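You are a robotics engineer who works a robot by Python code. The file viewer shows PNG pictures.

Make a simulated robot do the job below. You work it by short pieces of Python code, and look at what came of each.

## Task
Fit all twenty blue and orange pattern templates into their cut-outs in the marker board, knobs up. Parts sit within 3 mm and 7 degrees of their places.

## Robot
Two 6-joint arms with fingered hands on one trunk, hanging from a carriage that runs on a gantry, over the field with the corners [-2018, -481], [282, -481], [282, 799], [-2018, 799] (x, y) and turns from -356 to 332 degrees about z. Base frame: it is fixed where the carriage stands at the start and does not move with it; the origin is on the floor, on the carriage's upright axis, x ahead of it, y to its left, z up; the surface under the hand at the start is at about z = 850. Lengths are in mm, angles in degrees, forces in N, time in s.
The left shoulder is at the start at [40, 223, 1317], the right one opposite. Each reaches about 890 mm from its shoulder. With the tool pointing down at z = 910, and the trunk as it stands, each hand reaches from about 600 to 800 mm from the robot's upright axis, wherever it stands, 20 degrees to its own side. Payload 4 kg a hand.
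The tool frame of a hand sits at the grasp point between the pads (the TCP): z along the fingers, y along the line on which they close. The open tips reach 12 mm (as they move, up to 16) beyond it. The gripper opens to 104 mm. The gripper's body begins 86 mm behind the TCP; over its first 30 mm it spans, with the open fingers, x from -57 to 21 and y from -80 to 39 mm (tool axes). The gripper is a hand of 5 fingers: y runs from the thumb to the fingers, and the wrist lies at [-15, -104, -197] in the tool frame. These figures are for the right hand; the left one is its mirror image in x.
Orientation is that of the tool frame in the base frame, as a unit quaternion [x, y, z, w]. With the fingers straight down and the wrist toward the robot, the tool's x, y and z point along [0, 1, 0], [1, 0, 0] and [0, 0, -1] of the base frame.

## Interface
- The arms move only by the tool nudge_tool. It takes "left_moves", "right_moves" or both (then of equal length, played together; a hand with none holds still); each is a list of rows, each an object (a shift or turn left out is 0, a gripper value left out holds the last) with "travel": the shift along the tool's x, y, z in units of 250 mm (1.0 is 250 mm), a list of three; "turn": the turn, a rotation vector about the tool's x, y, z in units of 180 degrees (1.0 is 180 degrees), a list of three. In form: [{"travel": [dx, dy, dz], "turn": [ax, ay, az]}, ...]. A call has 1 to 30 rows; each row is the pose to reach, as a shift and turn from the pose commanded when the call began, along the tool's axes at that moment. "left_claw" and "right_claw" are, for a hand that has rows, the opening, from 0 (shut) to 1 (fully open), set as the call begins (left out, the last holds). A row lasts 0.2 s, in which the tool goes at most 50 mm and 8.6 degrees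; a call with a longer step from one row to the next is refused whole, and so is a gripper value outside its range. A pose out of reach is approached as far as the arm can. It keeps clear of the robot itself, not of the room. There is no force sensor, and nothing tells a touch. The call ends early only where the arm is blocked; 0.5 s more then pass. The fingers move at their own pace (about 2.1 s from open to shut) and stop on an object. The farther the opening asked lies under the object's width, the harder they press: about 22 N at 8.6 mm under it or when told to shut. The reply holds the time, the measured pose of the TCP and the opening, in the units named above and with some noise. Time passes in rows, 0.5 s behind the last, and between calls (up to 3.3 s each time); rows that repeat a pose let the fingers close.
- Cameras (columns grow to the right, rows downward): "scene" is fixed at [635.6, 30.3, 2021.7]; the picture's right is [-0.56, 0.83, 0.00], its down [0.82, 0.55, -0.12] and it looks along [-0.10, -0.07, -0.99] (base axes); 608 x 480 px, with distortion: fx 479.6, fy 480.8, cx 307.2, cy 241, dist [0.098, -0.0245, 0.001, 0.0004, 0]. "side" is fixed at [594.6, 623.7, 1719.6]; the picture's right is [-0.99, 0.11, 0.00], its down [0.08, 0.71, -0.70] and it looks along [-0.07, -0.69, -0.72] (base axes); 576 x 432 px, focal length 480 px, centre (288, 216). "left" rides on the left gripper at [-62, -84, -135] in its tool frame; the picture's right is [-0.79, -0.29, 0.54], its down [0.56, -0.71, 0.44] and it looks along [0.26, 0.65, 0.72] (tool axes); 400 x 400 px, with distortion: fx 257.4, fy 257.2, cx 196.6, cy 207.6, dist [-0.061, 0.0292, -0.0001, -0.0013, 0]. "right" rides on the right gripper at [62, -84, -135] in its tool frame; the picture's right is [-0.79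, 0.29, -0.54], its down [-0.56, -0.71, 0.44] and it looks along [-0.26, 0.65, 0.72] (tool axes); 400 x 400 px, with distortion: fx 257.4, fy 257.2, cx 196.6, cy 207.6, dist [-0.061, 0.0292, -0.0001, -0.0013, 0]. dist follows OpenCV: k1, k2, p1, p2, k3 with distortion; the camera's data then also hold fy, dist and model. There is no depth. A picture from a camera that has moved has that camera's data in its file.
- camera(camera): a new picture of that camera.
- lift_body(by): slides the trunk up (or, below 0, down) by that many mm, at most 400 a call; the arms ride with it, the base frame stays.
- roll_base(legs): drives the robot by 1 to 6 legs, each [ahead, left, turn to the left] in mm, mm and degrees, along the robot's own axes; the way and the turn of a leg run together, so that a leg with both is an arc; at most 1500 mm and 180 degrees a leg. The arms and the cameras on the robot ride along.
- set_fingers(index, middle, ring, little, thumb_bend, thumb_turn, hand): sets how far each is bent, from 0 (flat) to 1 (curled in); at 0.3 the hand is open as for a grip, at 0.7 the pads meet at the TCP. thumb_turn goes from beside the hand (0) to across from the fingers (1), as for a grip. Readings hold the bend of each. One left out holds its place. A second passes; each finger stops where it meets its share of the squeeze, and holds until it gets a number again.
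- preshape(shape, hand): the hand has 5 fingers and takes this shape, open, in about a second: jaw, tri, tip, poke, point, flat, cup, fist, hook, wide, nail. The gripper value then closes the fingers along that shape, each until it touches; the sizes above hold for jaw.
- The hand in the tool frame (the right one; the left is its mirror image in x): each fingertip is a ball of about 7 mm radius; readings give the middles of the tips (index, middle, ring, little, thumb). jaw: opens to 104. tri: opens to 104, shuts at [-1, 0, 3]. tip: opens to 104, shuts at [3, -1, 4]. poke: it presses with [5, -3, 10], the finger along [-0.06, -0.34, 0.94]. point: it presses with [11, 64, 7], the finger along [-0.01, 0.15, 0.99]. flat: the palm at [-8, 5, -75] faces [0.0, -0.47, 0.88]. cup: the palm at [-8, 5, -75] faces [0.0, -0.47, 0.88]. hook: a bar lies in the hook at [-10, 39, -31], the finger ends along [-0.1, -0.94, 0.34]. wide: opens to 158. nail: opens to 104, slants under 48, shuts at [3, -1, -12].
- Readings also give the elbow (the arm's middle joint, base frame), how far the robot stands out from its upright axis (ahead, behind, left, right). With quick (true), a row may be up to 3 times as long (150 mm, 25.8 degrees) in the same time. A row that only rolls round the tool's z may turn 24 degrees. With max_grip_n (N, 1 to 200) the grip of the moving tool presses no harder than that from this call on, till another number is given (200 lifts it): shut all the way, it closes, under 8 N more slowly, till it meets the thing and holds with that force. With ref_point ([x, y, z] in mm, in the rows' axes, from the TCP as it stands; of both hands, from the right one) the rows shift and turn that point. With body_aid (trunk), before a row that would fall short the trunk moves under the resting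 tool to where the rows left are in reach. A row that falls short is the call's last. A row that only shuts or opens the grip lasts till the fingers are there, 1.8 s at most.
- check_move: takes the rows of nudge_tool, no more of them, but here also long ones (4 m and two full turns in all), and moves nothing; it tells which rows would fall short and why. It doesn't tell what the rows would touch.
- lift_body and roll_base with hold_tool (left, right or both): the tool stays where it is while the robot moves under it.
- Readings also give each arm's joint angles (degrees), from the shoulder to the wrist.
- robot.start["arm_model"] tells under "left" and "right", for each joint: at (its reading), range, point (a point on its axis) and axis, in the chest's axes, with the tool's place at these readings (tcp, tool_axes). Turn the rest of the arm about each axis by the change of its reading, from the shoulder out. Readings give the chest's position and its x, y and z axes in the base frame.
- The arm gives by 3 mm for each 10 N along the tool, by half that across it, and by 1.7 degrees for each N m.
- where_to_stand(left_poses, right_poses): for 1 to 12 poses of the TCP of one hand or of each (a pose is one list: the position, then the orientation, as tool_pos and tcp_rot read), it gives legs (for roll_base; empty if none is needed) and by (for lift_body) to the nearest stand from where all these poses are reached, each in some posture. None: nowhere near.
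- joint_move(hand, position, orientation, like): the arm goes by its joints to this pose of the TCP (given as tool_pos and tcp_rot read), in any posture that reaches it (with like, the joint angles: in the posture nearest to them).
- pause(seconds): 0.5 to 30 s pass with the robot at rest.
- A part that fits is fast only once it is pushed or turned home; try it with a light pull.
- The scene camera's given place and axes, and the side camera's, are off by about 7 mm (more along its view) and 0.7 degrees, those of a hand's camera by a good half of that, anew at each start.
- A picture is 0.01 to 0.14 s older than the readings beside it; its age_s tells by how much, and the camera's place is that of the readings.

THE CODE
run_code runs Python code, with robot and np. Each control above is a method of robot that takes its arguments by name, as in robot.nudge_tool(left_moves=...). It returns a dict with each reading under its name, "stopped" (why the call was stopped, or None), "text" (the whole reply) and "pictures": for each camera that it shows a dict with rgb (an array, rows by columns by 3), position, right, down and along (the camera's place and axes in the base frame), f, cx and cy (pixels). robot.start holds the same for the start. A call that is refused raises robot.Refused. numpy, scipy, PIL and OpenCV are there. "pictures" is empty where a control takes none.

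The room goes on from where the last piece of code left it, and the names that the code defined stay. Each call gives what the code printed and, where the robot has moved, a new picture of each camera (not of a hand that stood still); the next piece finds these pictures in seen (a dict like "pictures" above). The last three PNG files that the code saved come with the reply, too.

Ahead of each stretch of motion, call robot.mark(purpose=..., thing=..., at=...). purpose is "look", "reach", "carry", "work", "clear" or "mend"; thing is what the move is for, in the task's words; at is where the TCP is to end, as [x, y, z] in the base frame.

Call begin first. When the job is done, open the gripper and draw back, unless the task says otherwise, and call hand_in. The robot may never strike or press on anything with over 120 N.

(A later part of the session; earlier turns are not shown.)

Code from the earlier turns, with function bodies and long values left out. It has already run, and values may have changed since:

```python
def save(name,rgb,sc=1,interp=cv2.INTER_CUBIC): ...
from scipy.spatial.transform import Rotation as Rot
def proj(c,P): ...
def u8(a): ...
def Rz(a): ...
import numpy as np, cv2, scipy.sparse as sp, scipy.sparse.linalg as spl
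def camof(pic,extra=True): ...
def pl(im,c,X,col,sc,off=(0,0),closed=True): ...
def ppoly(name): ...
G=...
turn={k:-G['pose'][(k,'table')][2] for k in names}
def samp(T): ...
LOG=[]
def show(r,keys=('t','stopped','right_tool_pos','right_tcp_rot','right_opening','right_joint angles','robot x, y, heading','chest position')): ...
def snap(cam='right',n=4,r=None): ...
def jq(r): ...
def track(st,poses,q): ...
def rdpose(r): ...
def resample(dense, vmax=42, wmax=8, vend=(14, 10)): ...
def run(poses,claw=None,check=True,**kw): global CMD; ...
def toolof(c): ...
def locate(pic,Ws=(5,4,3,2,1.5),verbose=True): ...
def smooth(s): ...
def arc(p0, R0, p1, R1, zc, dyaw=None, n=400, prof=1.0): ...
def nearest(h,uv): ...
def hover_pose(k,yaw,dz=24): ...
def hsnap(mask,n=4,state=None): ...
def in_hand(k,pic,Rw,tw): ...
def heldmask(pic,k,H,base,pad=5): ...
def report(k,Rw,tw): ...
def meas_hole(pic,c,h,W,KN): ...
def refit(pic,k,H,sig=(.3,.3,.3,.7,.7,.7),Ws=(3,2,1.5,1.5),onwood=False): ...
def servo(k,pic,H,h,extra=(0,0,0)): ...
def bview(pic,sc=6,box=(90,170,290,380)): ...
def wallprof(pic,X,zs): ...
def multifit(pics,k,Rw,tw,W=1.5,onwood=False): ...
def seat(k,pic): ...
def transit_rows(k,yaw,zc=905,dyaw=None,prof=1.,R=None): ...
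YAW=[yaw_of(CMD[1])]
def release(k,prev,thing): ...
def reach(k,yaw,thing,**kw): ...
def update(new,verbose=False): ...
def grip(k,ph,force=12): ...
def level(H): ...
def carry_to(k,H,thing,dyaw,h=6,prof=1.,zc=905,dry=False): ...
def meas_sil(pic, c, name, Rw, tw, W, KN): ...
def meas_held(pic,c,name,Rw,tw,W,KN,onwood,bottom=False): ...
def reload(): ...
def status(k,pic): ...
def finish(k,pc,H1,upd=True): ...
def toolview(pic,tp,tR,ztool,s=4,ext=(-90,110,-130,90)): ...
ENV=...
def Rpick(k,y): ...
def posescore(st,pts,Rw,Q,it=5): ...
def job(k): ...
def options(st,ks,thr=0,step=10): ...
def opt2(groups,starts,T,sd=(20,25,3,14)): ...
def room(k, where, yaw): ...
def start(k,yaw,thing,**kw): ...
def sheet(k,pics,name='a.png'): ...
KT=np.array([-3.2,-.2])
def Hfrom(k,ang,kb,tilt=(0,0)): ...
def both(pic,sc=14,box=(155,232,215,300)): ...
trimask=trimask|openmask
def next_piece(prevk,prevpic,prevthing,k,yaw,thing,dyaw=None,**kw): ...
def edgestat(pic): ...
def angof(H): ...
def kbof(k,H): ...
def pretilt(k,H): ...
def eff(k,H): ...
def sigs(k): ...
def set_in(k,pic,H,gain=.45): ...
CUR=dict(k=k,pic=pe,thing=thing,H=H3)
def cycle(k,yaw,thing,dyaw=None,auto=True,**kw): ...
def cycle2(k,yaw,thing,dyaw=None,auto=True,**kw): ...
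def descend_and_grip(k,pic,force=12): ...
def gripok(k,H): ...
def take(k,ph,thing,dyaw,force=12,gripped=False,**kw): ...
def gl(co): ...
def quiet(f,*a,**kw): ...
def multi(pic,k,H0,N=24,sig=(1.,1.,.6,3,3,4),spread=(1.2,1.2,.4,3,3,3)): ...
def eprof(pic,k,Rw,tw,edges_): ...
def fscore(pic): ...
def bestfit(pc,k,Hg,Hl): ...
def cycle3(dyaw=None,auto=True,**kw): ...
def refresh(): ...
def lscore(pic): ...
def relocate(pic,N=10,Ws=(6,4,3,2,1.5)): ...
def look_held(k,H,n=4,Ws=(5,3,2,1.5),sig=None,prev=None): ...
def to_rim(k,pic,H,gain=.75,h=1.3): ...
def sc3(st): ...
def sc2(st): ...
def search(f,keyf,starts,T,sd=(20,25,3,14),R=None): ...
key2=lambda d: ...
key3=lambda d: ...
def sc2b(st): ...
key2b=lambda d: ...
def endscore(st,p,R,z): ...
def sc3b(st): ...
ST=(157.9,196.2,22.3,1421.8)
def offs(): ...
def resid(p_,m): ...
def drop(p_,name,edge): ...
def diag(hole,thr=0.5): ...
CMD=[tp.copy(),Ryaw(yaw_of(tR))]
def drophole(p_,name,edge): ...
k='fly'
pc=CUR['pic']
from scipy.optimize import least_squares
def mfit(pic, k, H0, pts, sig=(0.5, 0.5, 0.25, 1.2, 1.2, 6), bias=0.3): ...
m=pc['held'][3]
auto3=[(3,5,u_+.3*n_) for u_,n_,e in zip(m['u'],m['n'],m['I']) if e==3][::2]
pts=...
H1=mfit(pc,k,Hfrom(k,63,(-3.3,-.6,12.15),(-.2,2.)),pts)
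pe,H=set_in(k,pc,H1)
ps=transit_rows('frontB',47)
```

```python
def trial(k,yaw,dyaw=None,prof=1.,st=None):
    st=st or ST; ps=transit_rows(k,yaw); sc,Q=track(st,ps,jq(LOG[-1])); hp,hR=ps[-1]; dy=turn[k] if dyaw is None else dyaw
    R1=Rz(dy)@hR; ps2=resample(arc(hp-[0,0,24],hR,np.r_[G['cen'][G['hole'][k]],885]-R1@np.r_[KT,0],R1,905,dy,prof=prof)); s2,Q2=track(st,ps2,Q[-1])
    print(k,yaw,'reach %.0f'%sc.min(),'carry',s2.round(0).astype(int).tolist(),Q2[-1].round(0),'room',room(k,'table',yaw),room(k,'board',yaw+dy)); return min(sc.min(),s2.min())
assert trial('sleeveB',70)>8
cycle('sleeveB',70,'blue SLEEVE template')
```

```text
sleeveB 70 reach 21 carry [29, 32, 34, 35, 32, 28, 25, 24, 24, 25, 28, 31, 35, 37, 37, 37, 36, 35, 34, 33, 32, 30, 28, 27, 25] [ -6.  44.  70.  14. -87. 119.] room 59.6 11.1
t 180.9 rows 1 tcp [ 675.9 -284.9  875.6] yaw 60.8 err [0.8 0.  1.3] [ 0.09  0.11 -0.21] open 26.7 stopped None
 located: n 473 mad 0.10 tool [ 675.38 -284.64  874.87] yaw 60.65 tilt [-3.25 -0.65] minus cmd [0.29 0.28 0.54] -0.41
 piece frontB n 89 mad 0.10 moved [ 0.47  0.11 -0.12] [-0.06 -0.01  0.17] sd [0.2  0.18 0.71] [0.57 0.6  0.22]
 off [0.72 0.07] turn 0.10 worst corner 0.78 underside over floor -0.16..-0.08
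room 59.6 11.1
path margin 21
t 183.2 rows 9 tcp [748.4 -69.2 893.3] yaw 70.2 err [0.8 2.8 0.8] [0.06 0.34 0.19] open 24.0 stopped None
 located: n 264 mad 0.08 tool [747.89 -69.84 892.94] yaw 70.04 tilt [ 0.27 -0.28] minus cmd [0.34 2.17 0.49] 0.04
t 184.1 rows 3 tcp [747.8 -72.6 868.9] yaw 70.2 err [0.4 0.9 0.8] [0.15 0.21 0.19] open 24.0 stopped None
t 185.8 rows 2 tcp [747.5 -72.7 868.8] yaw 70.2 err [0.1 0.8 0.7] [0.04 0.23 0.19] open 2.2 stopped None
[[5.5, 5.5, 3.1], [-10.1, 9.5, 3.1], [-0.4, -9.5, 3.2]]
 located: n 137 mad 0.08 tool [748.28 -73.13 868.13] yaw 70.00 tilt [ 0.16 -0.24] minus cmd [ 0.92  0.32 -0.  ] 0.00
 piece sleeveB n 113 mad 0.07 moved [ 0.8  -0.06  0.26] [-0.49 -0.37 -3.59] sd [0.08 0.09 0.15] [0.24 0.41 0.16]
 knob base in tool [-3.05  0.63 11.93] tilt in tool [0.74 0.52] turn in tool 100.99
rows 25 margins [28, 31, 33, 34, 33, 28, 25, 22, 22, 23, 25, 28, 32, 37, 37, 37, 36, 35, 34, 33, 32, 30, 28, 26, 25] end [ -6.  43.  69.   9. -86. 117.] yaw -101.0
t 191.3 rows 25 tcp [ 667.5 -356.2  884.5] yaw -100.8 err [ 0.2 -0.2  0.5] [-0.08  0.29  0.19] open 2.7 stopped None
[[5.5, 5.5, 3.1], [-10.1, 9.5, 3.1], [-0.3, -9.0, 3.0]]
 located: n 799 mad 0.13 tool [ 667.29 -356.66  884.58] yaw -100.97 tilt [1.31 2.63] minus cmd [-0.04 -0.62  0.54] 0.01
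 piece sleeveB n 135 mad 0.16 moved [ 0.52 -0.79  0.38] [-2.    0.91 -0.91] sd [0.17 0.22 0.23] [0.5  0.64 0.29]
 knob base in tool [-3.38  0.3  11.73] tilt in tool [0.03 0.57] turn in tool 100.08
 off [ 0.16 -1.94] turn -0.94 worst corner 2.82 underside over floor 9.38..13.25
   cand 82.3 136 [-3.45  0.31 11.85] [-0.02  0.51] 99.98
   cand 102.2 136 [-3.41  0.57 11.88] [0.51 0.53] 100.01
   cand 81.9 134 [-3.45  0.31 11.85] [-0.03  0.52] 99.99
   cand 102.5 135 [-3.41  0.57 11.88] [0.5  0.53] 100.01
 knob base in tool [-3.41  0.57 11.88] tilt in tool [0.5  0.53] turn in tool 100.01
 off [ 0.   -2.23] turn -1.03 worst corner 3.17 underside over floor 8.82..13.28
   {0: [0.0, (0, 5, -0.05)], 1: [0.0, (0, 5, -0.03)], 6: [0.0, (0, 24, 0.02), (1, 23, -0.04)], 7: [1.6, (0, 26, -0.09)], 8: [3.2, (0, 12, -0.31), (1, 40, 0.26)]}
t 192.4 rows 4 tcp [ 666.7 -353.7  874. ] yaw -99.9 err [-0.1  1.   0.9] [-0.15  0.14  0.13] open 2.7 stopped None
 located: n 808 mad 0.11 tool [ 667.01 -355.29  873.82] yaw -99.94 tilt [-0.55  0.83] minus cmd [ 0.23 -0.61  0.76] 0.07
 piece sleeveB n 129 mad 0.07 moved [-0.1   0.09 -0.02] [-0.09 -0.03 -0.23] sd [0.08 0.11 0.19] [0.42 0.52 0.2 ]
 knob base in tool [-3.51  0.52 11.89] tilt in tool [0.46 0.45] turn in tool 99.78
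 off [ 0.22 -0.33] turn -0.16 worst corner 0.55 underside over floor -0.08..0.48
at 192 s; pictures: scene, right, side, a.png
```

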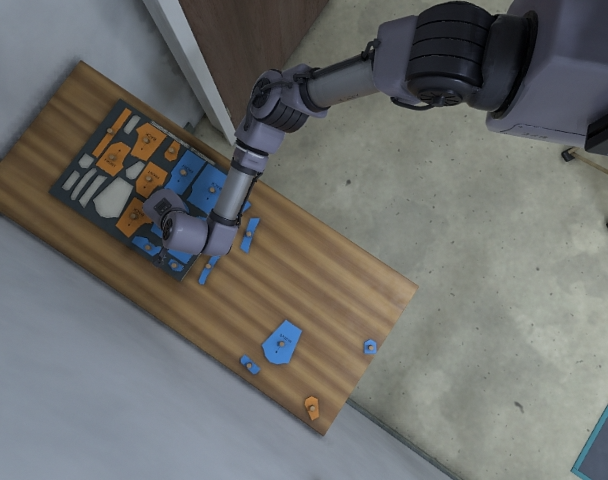

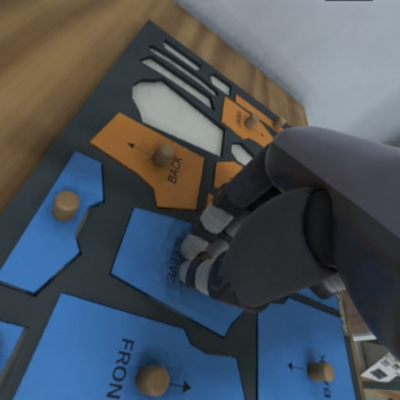

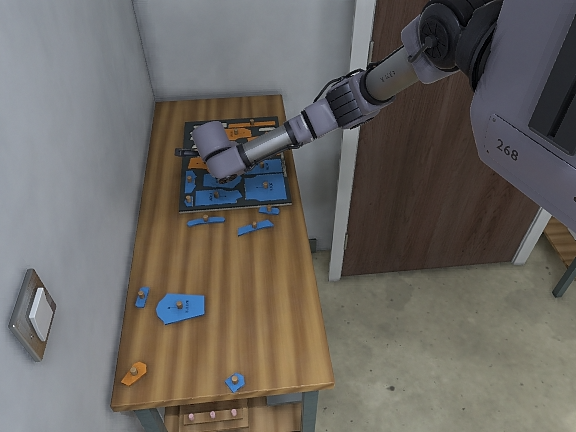

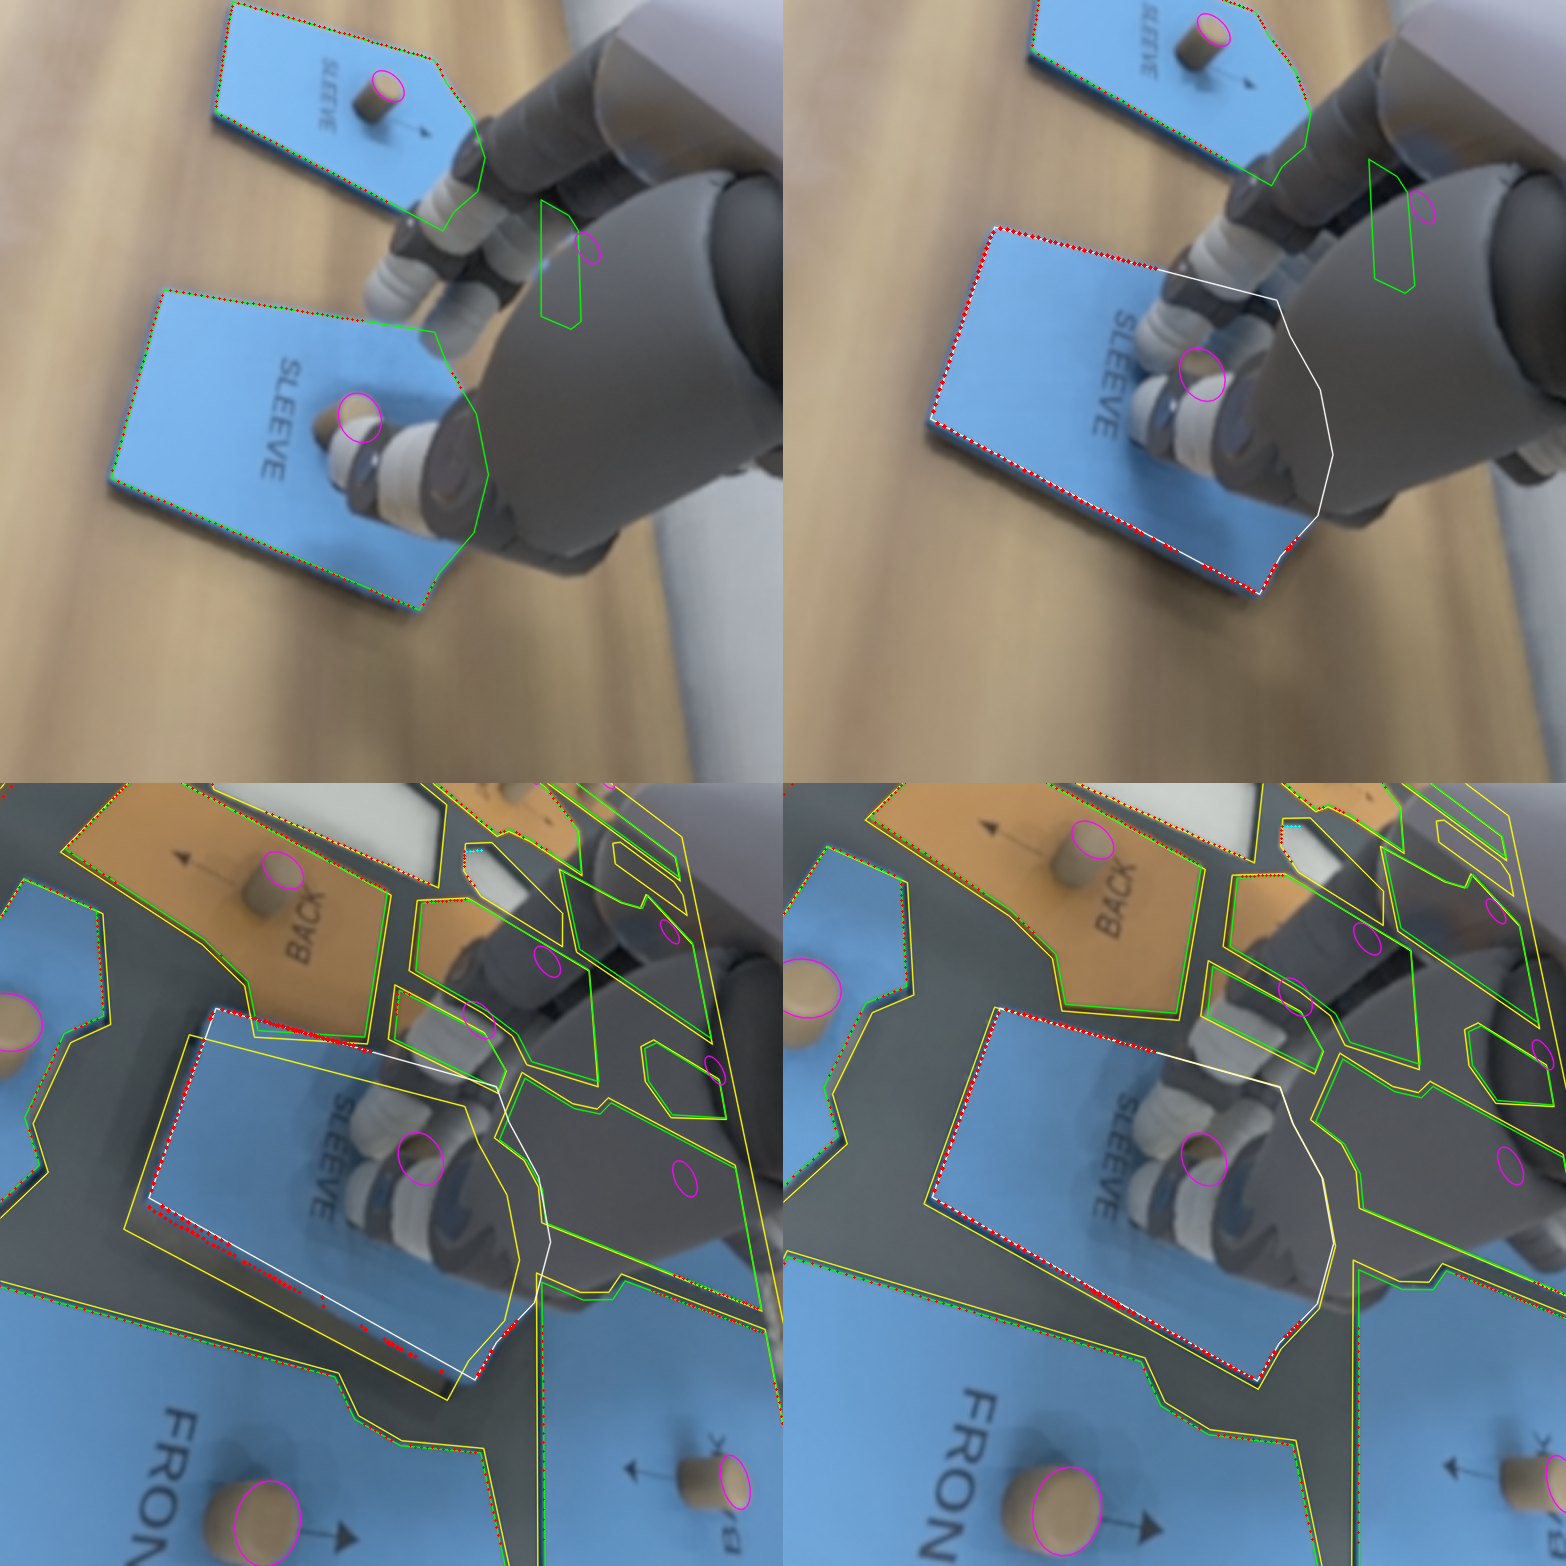

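```python
for z in (1421.8,1385,1370):
    for y in (-70,-60,-50,-40): trial('sleeveA',y,st=ST[:3]+(z,))
    print()
for z in (1370,1380,1390,1400): print(z,sc3b(ST[:3]+(z,)))
```

```text
sleeveA -70 reach 19 carry [21, 25, 25, 25, 26, 28, 30, 31, 30, 29, 27, 24, 21, 16, 11, 7] [  5.  50.  35.  20. -42.  73.] room 44.5 24.2
sleeveA -60 reach 21 carry [21, 26, 30, 30, 31, 33, 33, 33, 32, 30, 28, 25, 22, 18, 13, 10] [ -1.  52.  39.  26. -37.  65.] room 41.1 28.9
sleeveA -50 reach 21 carry [21, 26, 32, 33, 34, 34, 34, 34, 33, 31, 29, 26, 22, 18, 14, 11] [ -5.  54.  41.  34. -31.  53.] room 39.4 34.5
sleeveA -40 reach 22 carry [22, 28, 34, 35, 35, 36, 35, 35, 33, 31, 29, 25, 20, 16, 14, 11] [ -6.  55.  41.  47. -26.  35.] room 39.3 40.0

sleeveA -70 reach 13 carry [21, 20, 19, 19, 20, 22, 24, 28, 32, 33, 31, 28, 25, 21, 18, 15] [ -8.  57.  50.  27. -49.  80.] room 44.5 24.2
sleeveA -60 reach 15 carry [21, 24, 24, 24, 25, 27, 30, 34, 35, 34, 32, 29, 26, 23, 19, 16] [-13.  59.  53.  31. -41.  73.] room 41.1 28.9
sleeveA -50 reach 17 carry [21, 27, 29, 29, 31, 33, 37, 37, 36, 35, 33, 30, 27, 23, 19, 17] [-18.  61.  54.  37. -34.  64.] room 39.4 34.5
sleeveA -40 reach 20 carry [22, 29, 34, 34, 36, 39, 39, 38, 37, 35, 30, 23, 18, 15, 14, 15] [-20.  62.  54.  46. -27.  50.] room 39.3 40.0

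sleeveA -70 reach 10 carry [20, 17, 17, 17, 18, 19, 22, 26, 31, 34, 32, 30, 27, 23, 20, 17] [-12.  60.  55.  29. -50.  83.] room 44.5 24.2
sleeveA -60 reach 13 carry [21, 22, 22, 22, 23, 25, 28, 32, 37, 35, 34, 31, 28, 24, 21, 19] [-18.  62.  57.  34. -42.  77.] room 41.1 28.9
sleeveA -50 reach 15 carry [21, 27, 27, 27, 28, 31, 35, 39, 38, 36, 32, 26, 25, 22, 21, 19] [-23.  64.  58.  39. -34.  69.] room 39.4 34.5
sleeveA -40 reach 17 carry [22, 29, 31, 32, 34, 37, 40, 39, 38, 31, 22, 15, 13, 12, 13, 14] [-26.  66.  58.  47. -26.  56.] room 39.3 40.0

1370 {'cuff': (10.8, -62, [22.0, 6.0, 64.0, -37.0, -73.0, 93.0], [-14.0, 59.0, 42.0, 37.0, -77.0, 138.0]), 'opock': (9.3, -62, [36.0, -10.0, 40.0, -51.0, -75.0, 106.0], None)}
1380 {'cuff': (10.4, -59, [21.0, 6.0, 63.0, -37.0, -70.0, 92.0], [-13.0, 57.0, 41.0, 34.0, -75.0, 136.0]), 'opock': (8.9, -59, [35.0, -10.0, 39.0, -52.0, -72.0, 105.0], None)}
1390 {'cuff': (7.3, -59, [21.0, 6.0, 60.0, -37.0, -69.0, 93.0], [-7.0, 55.0, 35.0, 30.0, -73.0, 133.0]), 'opock': (8.0, -59, [36.0, -10.0, 36.0, -53.0, -71.0, 107.0], None)}
1400 {'cuff': (2.7, -59, [21.0, 6.0, 58.0, -38.0, -67.0, 94.0], [0.0, 53.0, 25.0, 24.0, -69.0, 130.0]), 'opock': (6.3, -59, [37.0, -9.0, 33.0, -53.0, -69.0, 109.0], None)}
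at 192 s; pictures: none, as the robot has not moved
```

```python
pr=release(CUR['k'],CUR['pic'],CUR['thing']); w,lo,hi,mid=status(CUR['k'],pr); CUR['rel']=pr
assert hi<2.2 and w<2.2
update([pr])
k='sleeveA'; yw=-55; dz=47; hp,hR=hover_pose(k,yw)
ps=resample(arc(*CMD,hp+[0,0,dz],hR,905,yw-YAW[0]),vend=(8,12)); sc,Q=track(ST,ps,jq(LOG[-1])); print(len(ps),sc.round(0)); assert sc.min()>3
robot.mark(purpose='reach',thing='blue SLEEVE template',at=[float(a) for a in hp-[0,0,24]])
run(ps); YAW[0]=yw
z0=LOG[-1]['chest position'][2]; r=robot.lift_body(by=-float(dz)); show(r); z1=r['chest position'][2]
CMD[0]=CMD[0]+[0,0,-dz]; ST=ST[:3]+(z1,); print(z0,z1,rdpose(r)[0]-CMD[0],Rot.from_matrix(rdpose(r)[1]@CMD[1].T).as_rotvec(degrees=True))
ph=hsnap(trimask); ph['sig']=np.array([2.]*3+[.003]*3); locate(ph,(8,6,4,3,2,1.5)); print(lscore(ph)); save('a.png',bview(ph,3.6,(0,0,400,400)))
```

```text
t 194.0 rows 1 tcp [ 666.5 -353.7  874.1] yaw -99.9 err [-0.3  1.   1. ] [-0.27  0.04  0.13] open 25.3 stopped None
 located: n 780 mad 0.10 tool [ 666.76 -355.35  874.  ] yaw -99.96 tilt [-0.55  0.83] minus cmd [-0.02 -0.67  0.94] 0.04
 piece sleeveB n 106 mad 0.08 moved [-0.62  0.33  0.2 ] [-0.16  0.04  0.5 ] sd [0.09 0.14 0.26] [0.44 0.62 0.24]
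 off [-0.41 -0.05] turn 0.34 worst corner 0.67 underside over floor 0.10..0.33
13 [26. 27. 24. 22. 21. 20. 20. 20. 22. 23. 25. 23. 21.]
t 197.2 rows 13 tcp [761.7  36.3 939.3] yaw -54.8 err [ 0.6 -1.2 -0.1] [0.11 0.03 0.17] open 24.9 stopped None
{'t': 198.4, 'stopped': None, 'right_tool_pos': [760.5, 37.3, 893.9], 'right_tcp_rot': [0.954, 0.301, 0.0, -0.001], 'right_opening': 24.9, 'right_joint angles': [14.1, 0.6, 0.0, 82.5, -35.3, -87.7, 75.8], 'robot x, y, heading': [161.3, 193.5, 22.3], 'chest position': [157.5, 196.8, 1374.9]}
1421.8 1374.9 [-0.62870348 -0.19939547  1.46936791] [0.10924872 0.03444599 0.02239112]
 located: n 174 mad 0.10 tool [760.76  35.86 892.67] yaw -55.12 tilt [ 0.16 -0.18] minus cmd [-0.37 -1.64  0.24] -0.12
(163.23863961616317, 174)
at 198 s; pictures: scene, right, left, side, a.png
```

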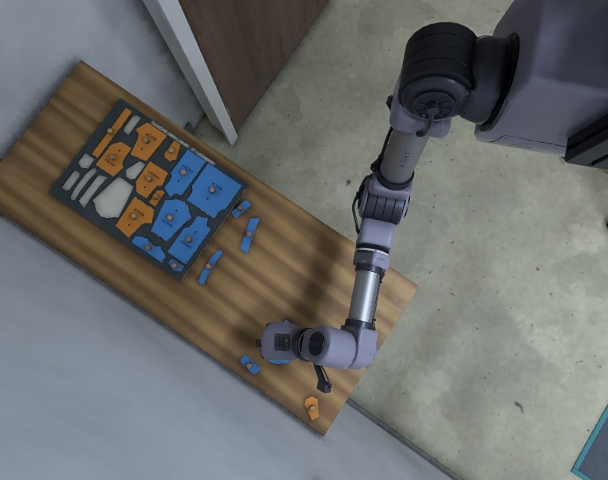

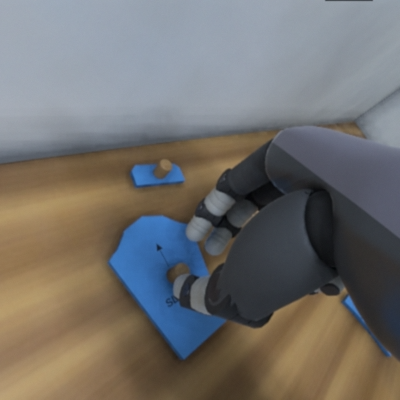

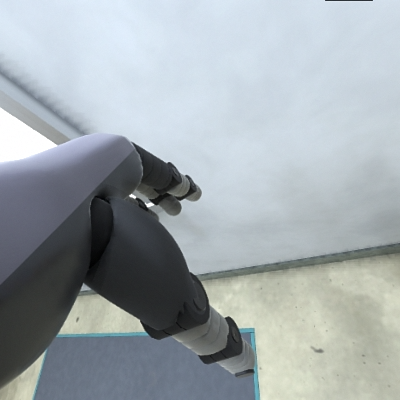

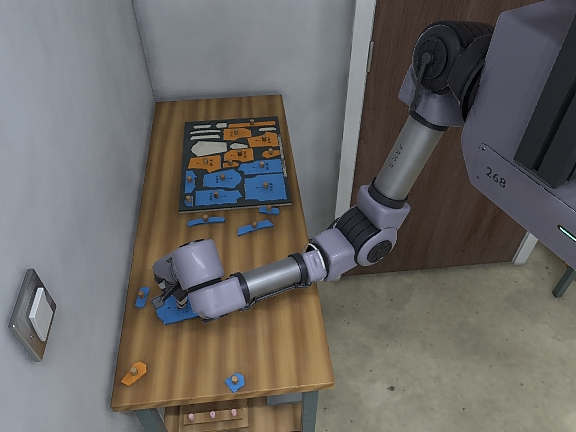

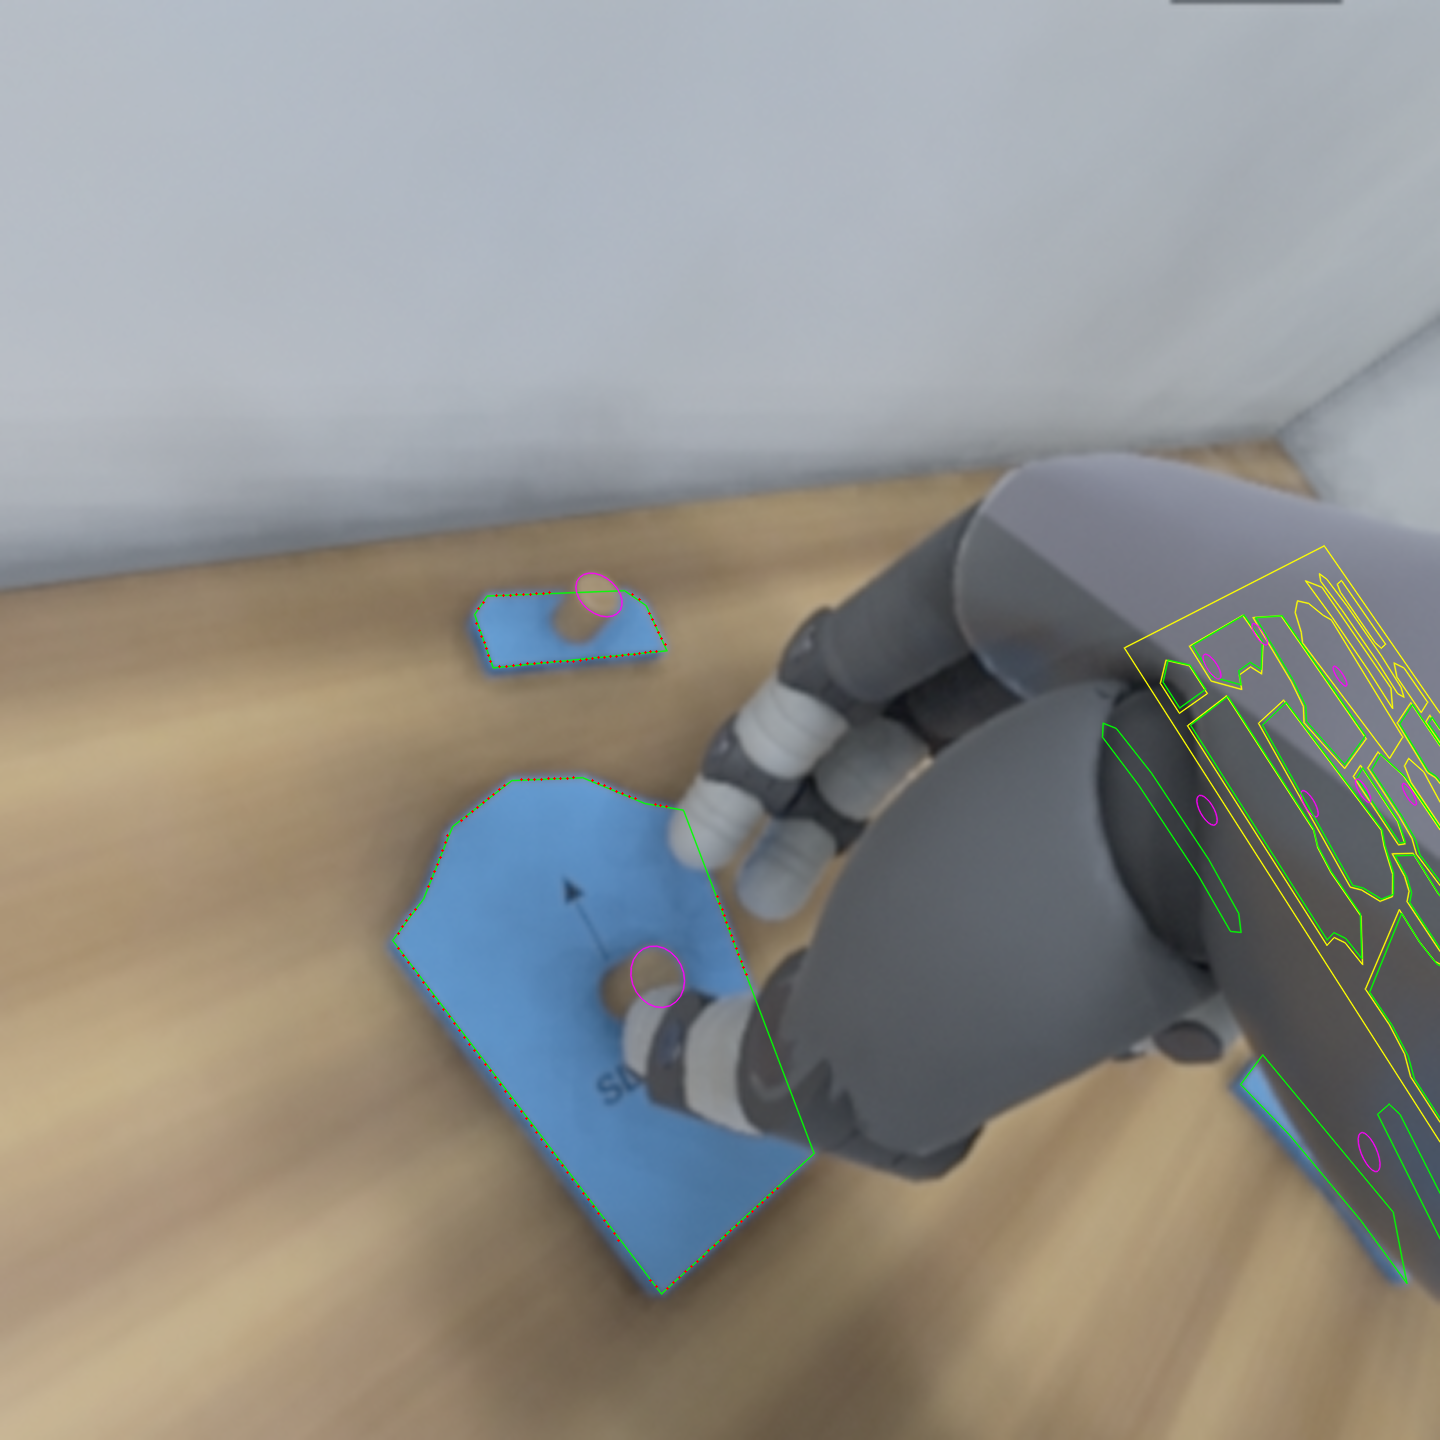

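```python
ph['sig']=np.array([1.]*3+[.002]*3); update([ph]); CUR.update(k=k,thing='blue SLEEVE template',ph=ph)
psc=snap('scene',8); psi=snap('side',8); tp,tR=toolof(camof(ph)); ims=[]
for p_,box in ((psc,(235,300,395,420)),(psi,(120,225,280,345))):
    c=camof(p_); sc=9.5; im=u8(cv2.resize(255*(p_['img'][box[1]:box[3],box[0]:box[2]]/255)**.7,None,fx=sc,fy=sc,interpolation=cv2.INTER_CUBIC)); 
    for e in ENV:
        X=tp+tR@e[:3]; u_=(proj(c,X)-box[:2]+.5)*sc; rad=e[3]*c['f']/np.linalg.norm(X-c['position'])*sc; cv2.circle(im,(int(u_[0]),int(u_[1])),int(rad),(255,255,0),1)
    for z in (870,900,950,1000,1030): pl(im,c,np.array([[tp[0]+36,-60,z],[tp[0]+36,200,z]]),(255,0,0) if z in(900,1030) else (0,255,0),sc,np.array(box[:2]))
    ims.append(im)
save('a.png',ims[0]); save('b.png',ims[1])
```

```text
at 198 s; pictures: a.png, b.png
```

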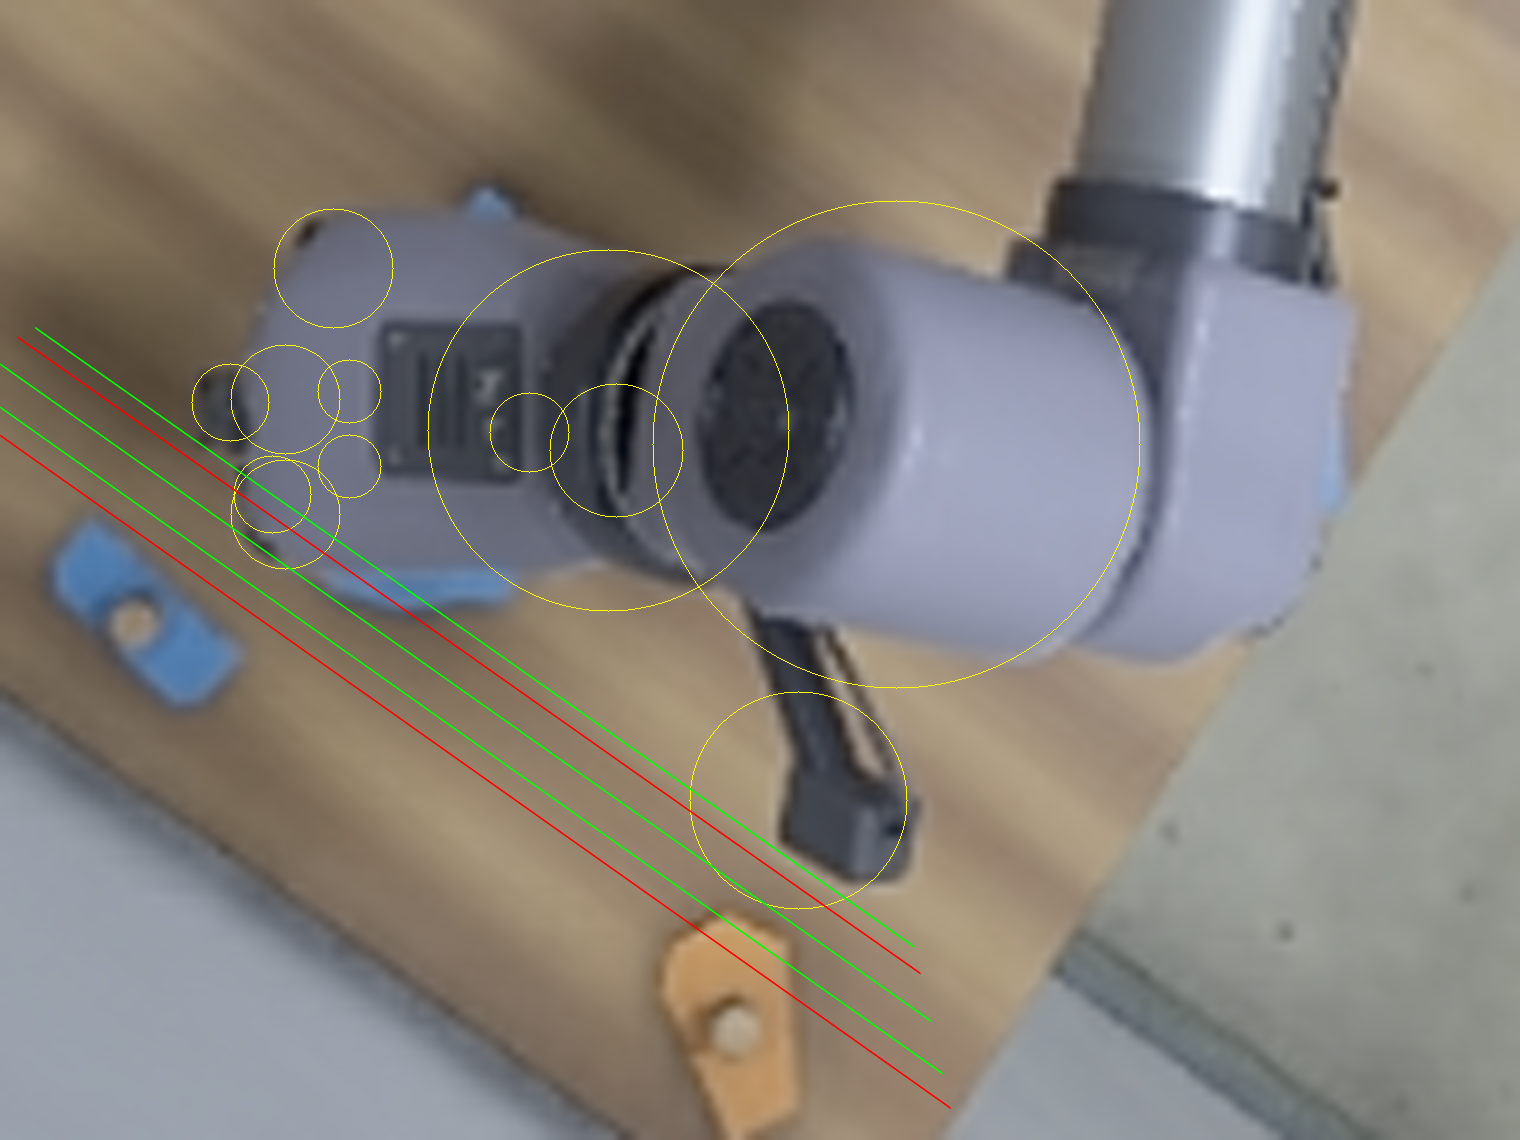

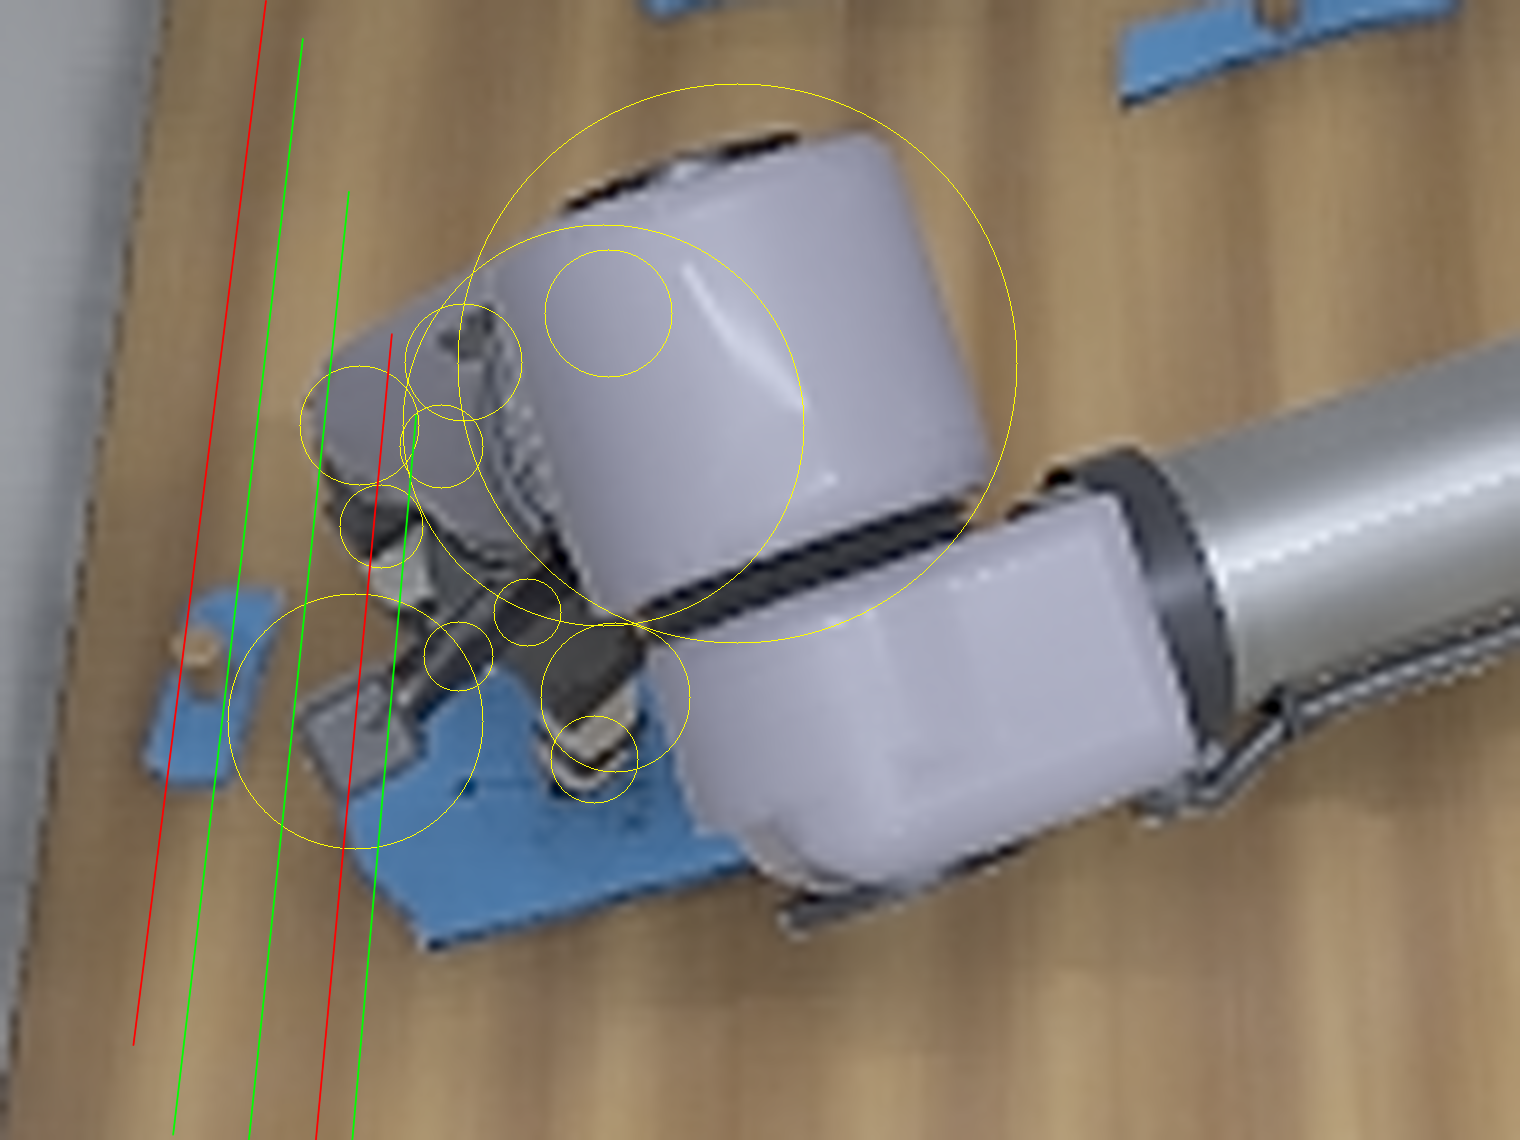

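```python
ENV[9]=[62,-88,-143,17]
cycle3()
```

```text
t 199.4 rows 3 tcp [760.5  36.6 869.2] yaw -55.0 err [-0.9 -2.   0.9] [0.11 0.03 0.02] open 24.9 stopped None
t 200.9 rows 2 tcp [760.4  36.7 869.3] yaw -55.0 err [-1.  -1.9  1. ] [0.11 0.03 0.02] open 3.6 stopped None
[[5.8, 8.0, 3.4], [-10.0, 8.0, 3.6], [-0.5, -10.6, 2.7]]
 located: n 55 mad 0.07 tool [760.28  36.18 868.09] yaw -55.18 tilt [0.09 0.04] minus cmd [-1.13 -2.38 -0.18] -0.18
 piece sleeveA n 126 mad 0.06 moved [ 0.1  -0.56  0.  ] [-0.36 -0.02 -1.24] sd [0.1  0.09 0.12] [0.3  0.23 0.15]
 knob base in tool [-1.92 -0.28 12.19] tilt in tool [ 0.1  -0.32] turn in tool 54.26
rows 17 margins [20, 22, 25, 25, 26, 27, 30, 34, 37, 36, 35, 33, 30, 27, 24, 20, 19] end [-21.  61.  58.  29. -36.  77.] yaw -54.2
t 204.8 rows 17 tcp [ 704.4 -498.1  885.2] yaw -54.2 err [-0.  -1.3  1. ] [-0.07  0.11  0.04] open 3.6 stopped None
[[6.3, 8.2, 3.7], [-10.4, 6.7, 4.1], [0.7, -9.6, 3.3]]
 located: n 314 mad 0.14 tool [ 704.2  -497.99  884.77] yaw -54.25 tilt [-1.03  2.43] minus cmd [-0.2  -1.15  0.58] -0.00
 piece sleeveA n 195 mad 0.14 moved [2.28 0.86 0.32] [-1.19 -2.67 -4.41] sd [0.09 0.12 0.11] [0.3  0.21 0.18]
 knob base in tool [-1.37  0.32 12.03] tilt in tool [-1.88  0.13] turn in tool 49.79
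 off [ 2.69 -0.6 ] turn -4.40 worst corner 6.25 underside over floor 8.50..13.50
   cand 156.8 196 [-1.41  0.34 12.09] [-1.9   0.13] 49.79
   cand 159.5 194 [-1.37  0.33 12.07] [-1.75  0.07] 49.78
   cand 157.3 196 [-1.41  0.34 12.09] [-1.9   0.12] 49.81
   cand 158.2 194 [-1.37  0.33 12.07] [-1.75  0.07] 49.8
 knob base in tool [-1.37  0.33 12.07] tilt in tool [-1.75  0.07] turn in tool 49.78
 off [ 2.68 -0.6 ] turn -4.41 worst corner 6.26 underside over floor 8.44..13.50
   {0: [0.0, (0, 30, -0.01)], 1: [0.0, (0, 1, 0.13), (1, 2, -0.12)], 3: [0.0, (0, 5, -0.03), (1, 5, -0.04)], 4: [0.0, (0, 10, -0.04)], 5: [0.0, (0, 10, -0.0)], 6: [1.4, (0, 9, 0.1), (1, 2, 1.35)], 7: [0.3, (0, 5, -0.04)], 8: [4.0, (0, 52, -0.05), (1, 63, 0.13)]}
at 205 s; pictures: scene, right, side, a.png
```

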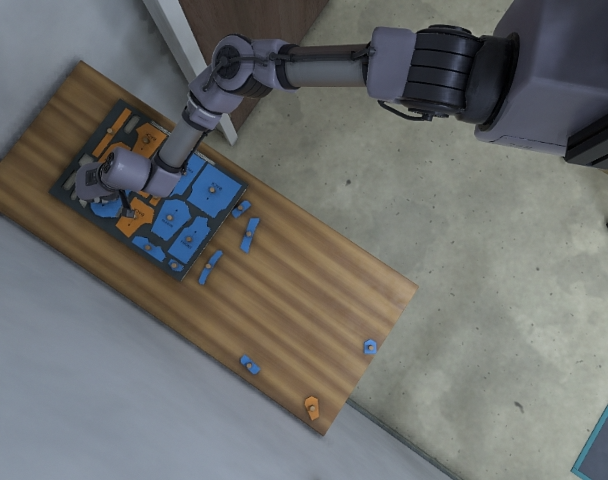

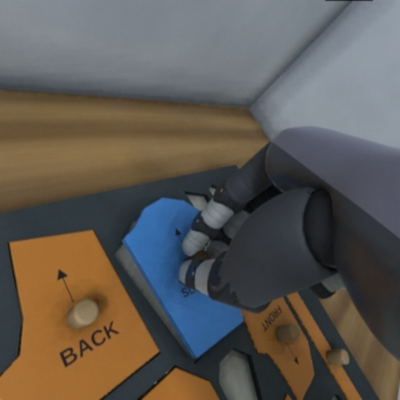

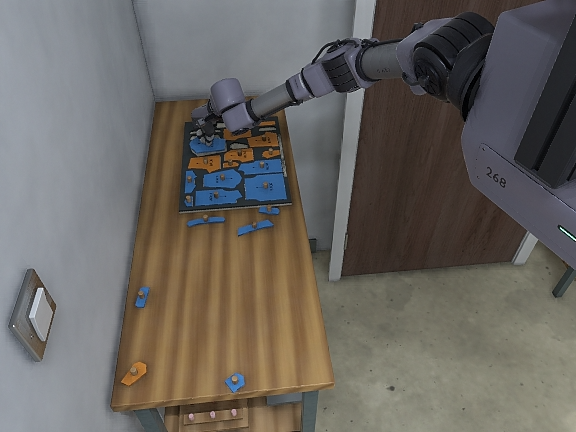

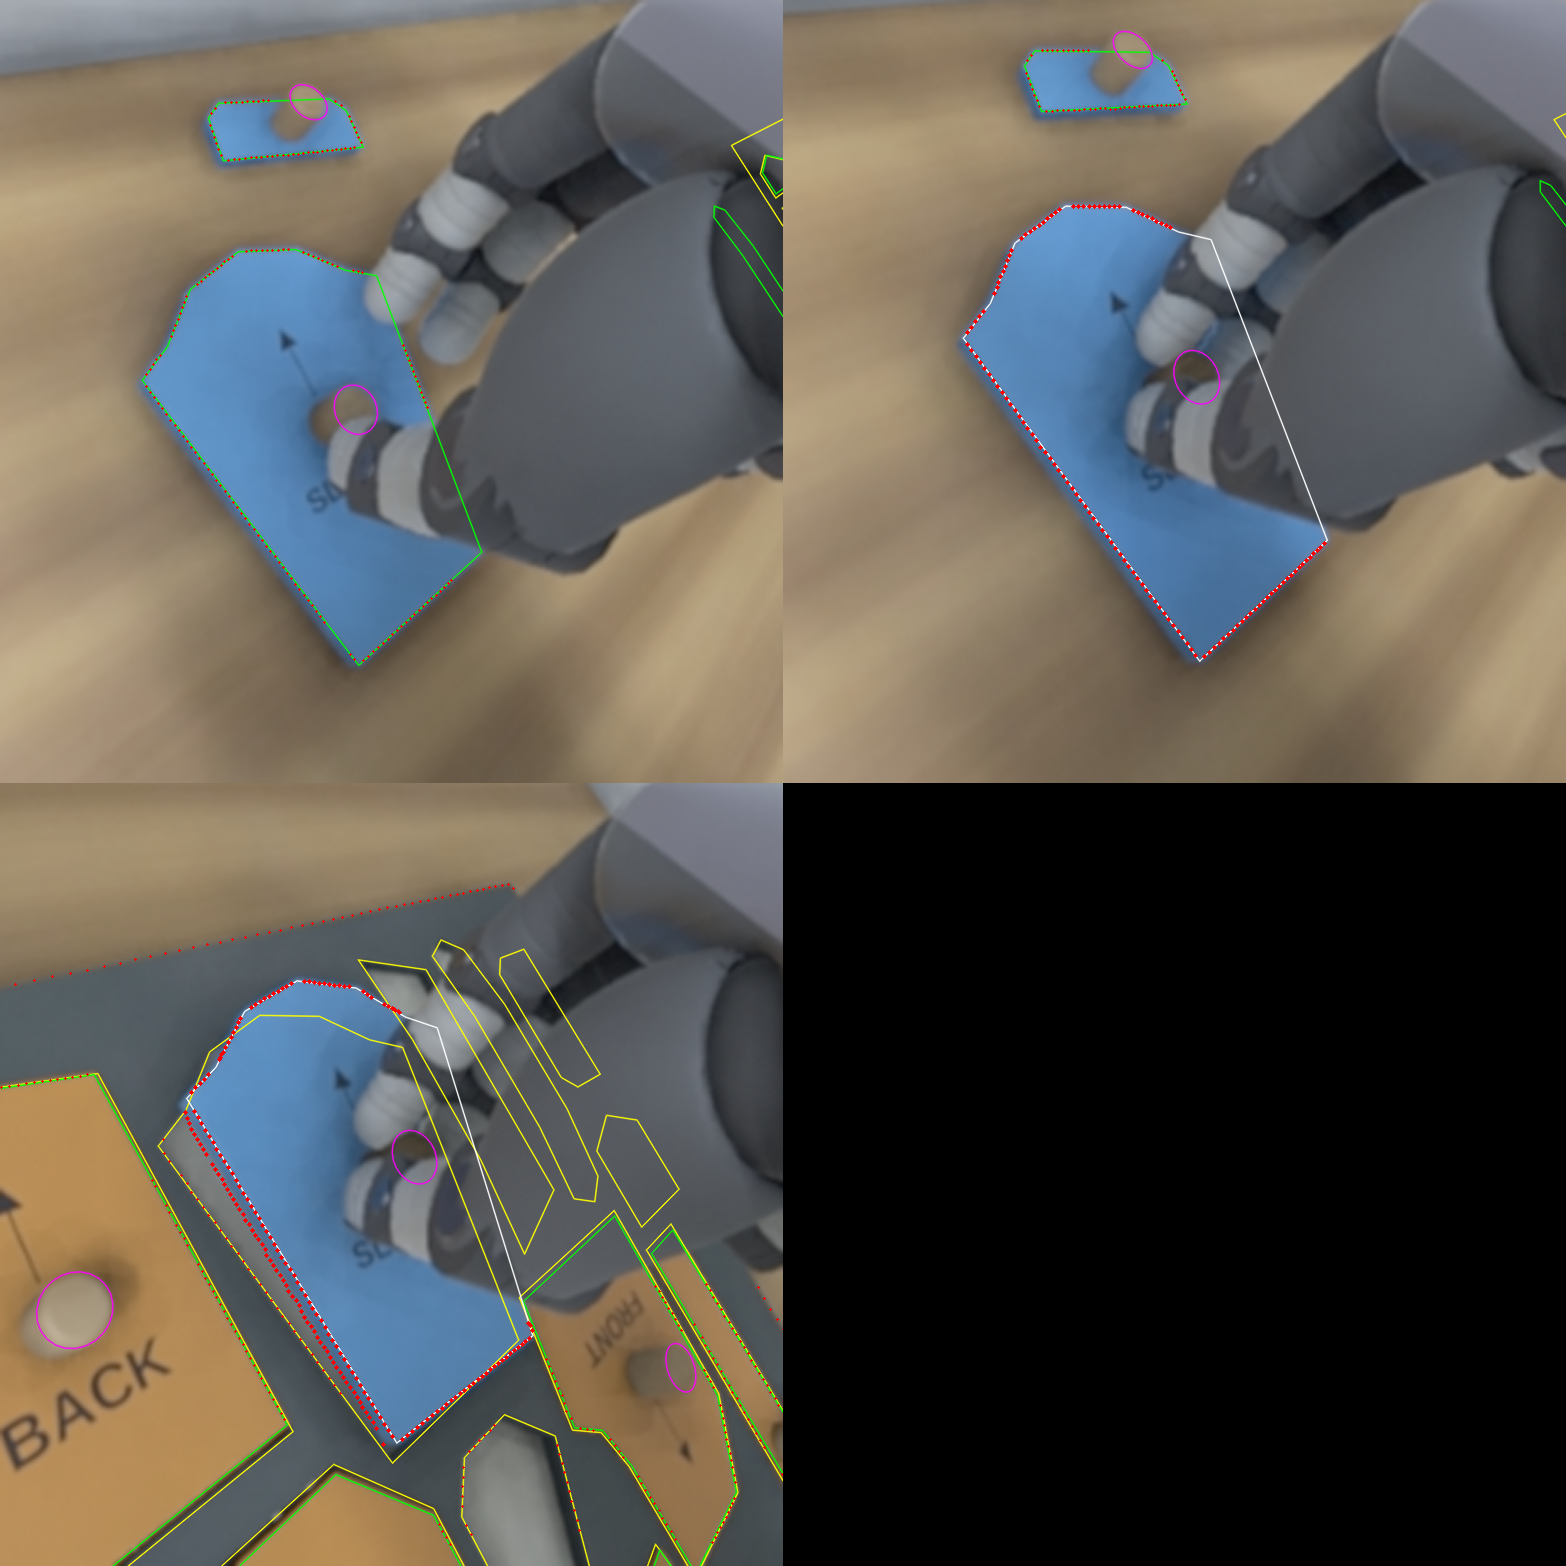

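```python
k=CUR['k']; pc=CUR['pic']; H=CUR['H']; dl=np.array([-.45,-1.5,.2]); CMD[0]=CMD[0]+dl; pc['cmd'][0]=pc['cmd'][0]+dl
pe,H=set_in(k,pc,H); CUR.update(pic=pe,H=H); sheet(k,[pe])
```

```text
t 206.2 rows 5 tcp [ 702.3 -497.4  874.1] yaw -49.9 err [0.3 0.4 0.9] [ 0.1   0.07 -0.08] open 3.6 stopped None
 located: n 270 mad 0.12 tool [ 702.52 -498.1   873.64] yaw -49.85 tilt [1.23 1.1 ] minus cmd [ 0.5  -0.27  0.48] -0.06
 piece sleeveA n 133 mad 0.07 moved [ 0.04 -0.18 -0.02] [-0.48  0.12 -0.22] sd [0.08 0.08 0.12] [0.24 0.18 0.15]
 knob base in tool [-1.53  0.55 12.09] tilt in tool [-1.35 -0.21] turn in tool 49.57
 off [ 0.42 -0.73] turn -0.27 worst corner 1.07 underside over floor -0.29..0.23
at 206 s; pictures: scene, right, side, a.png
```

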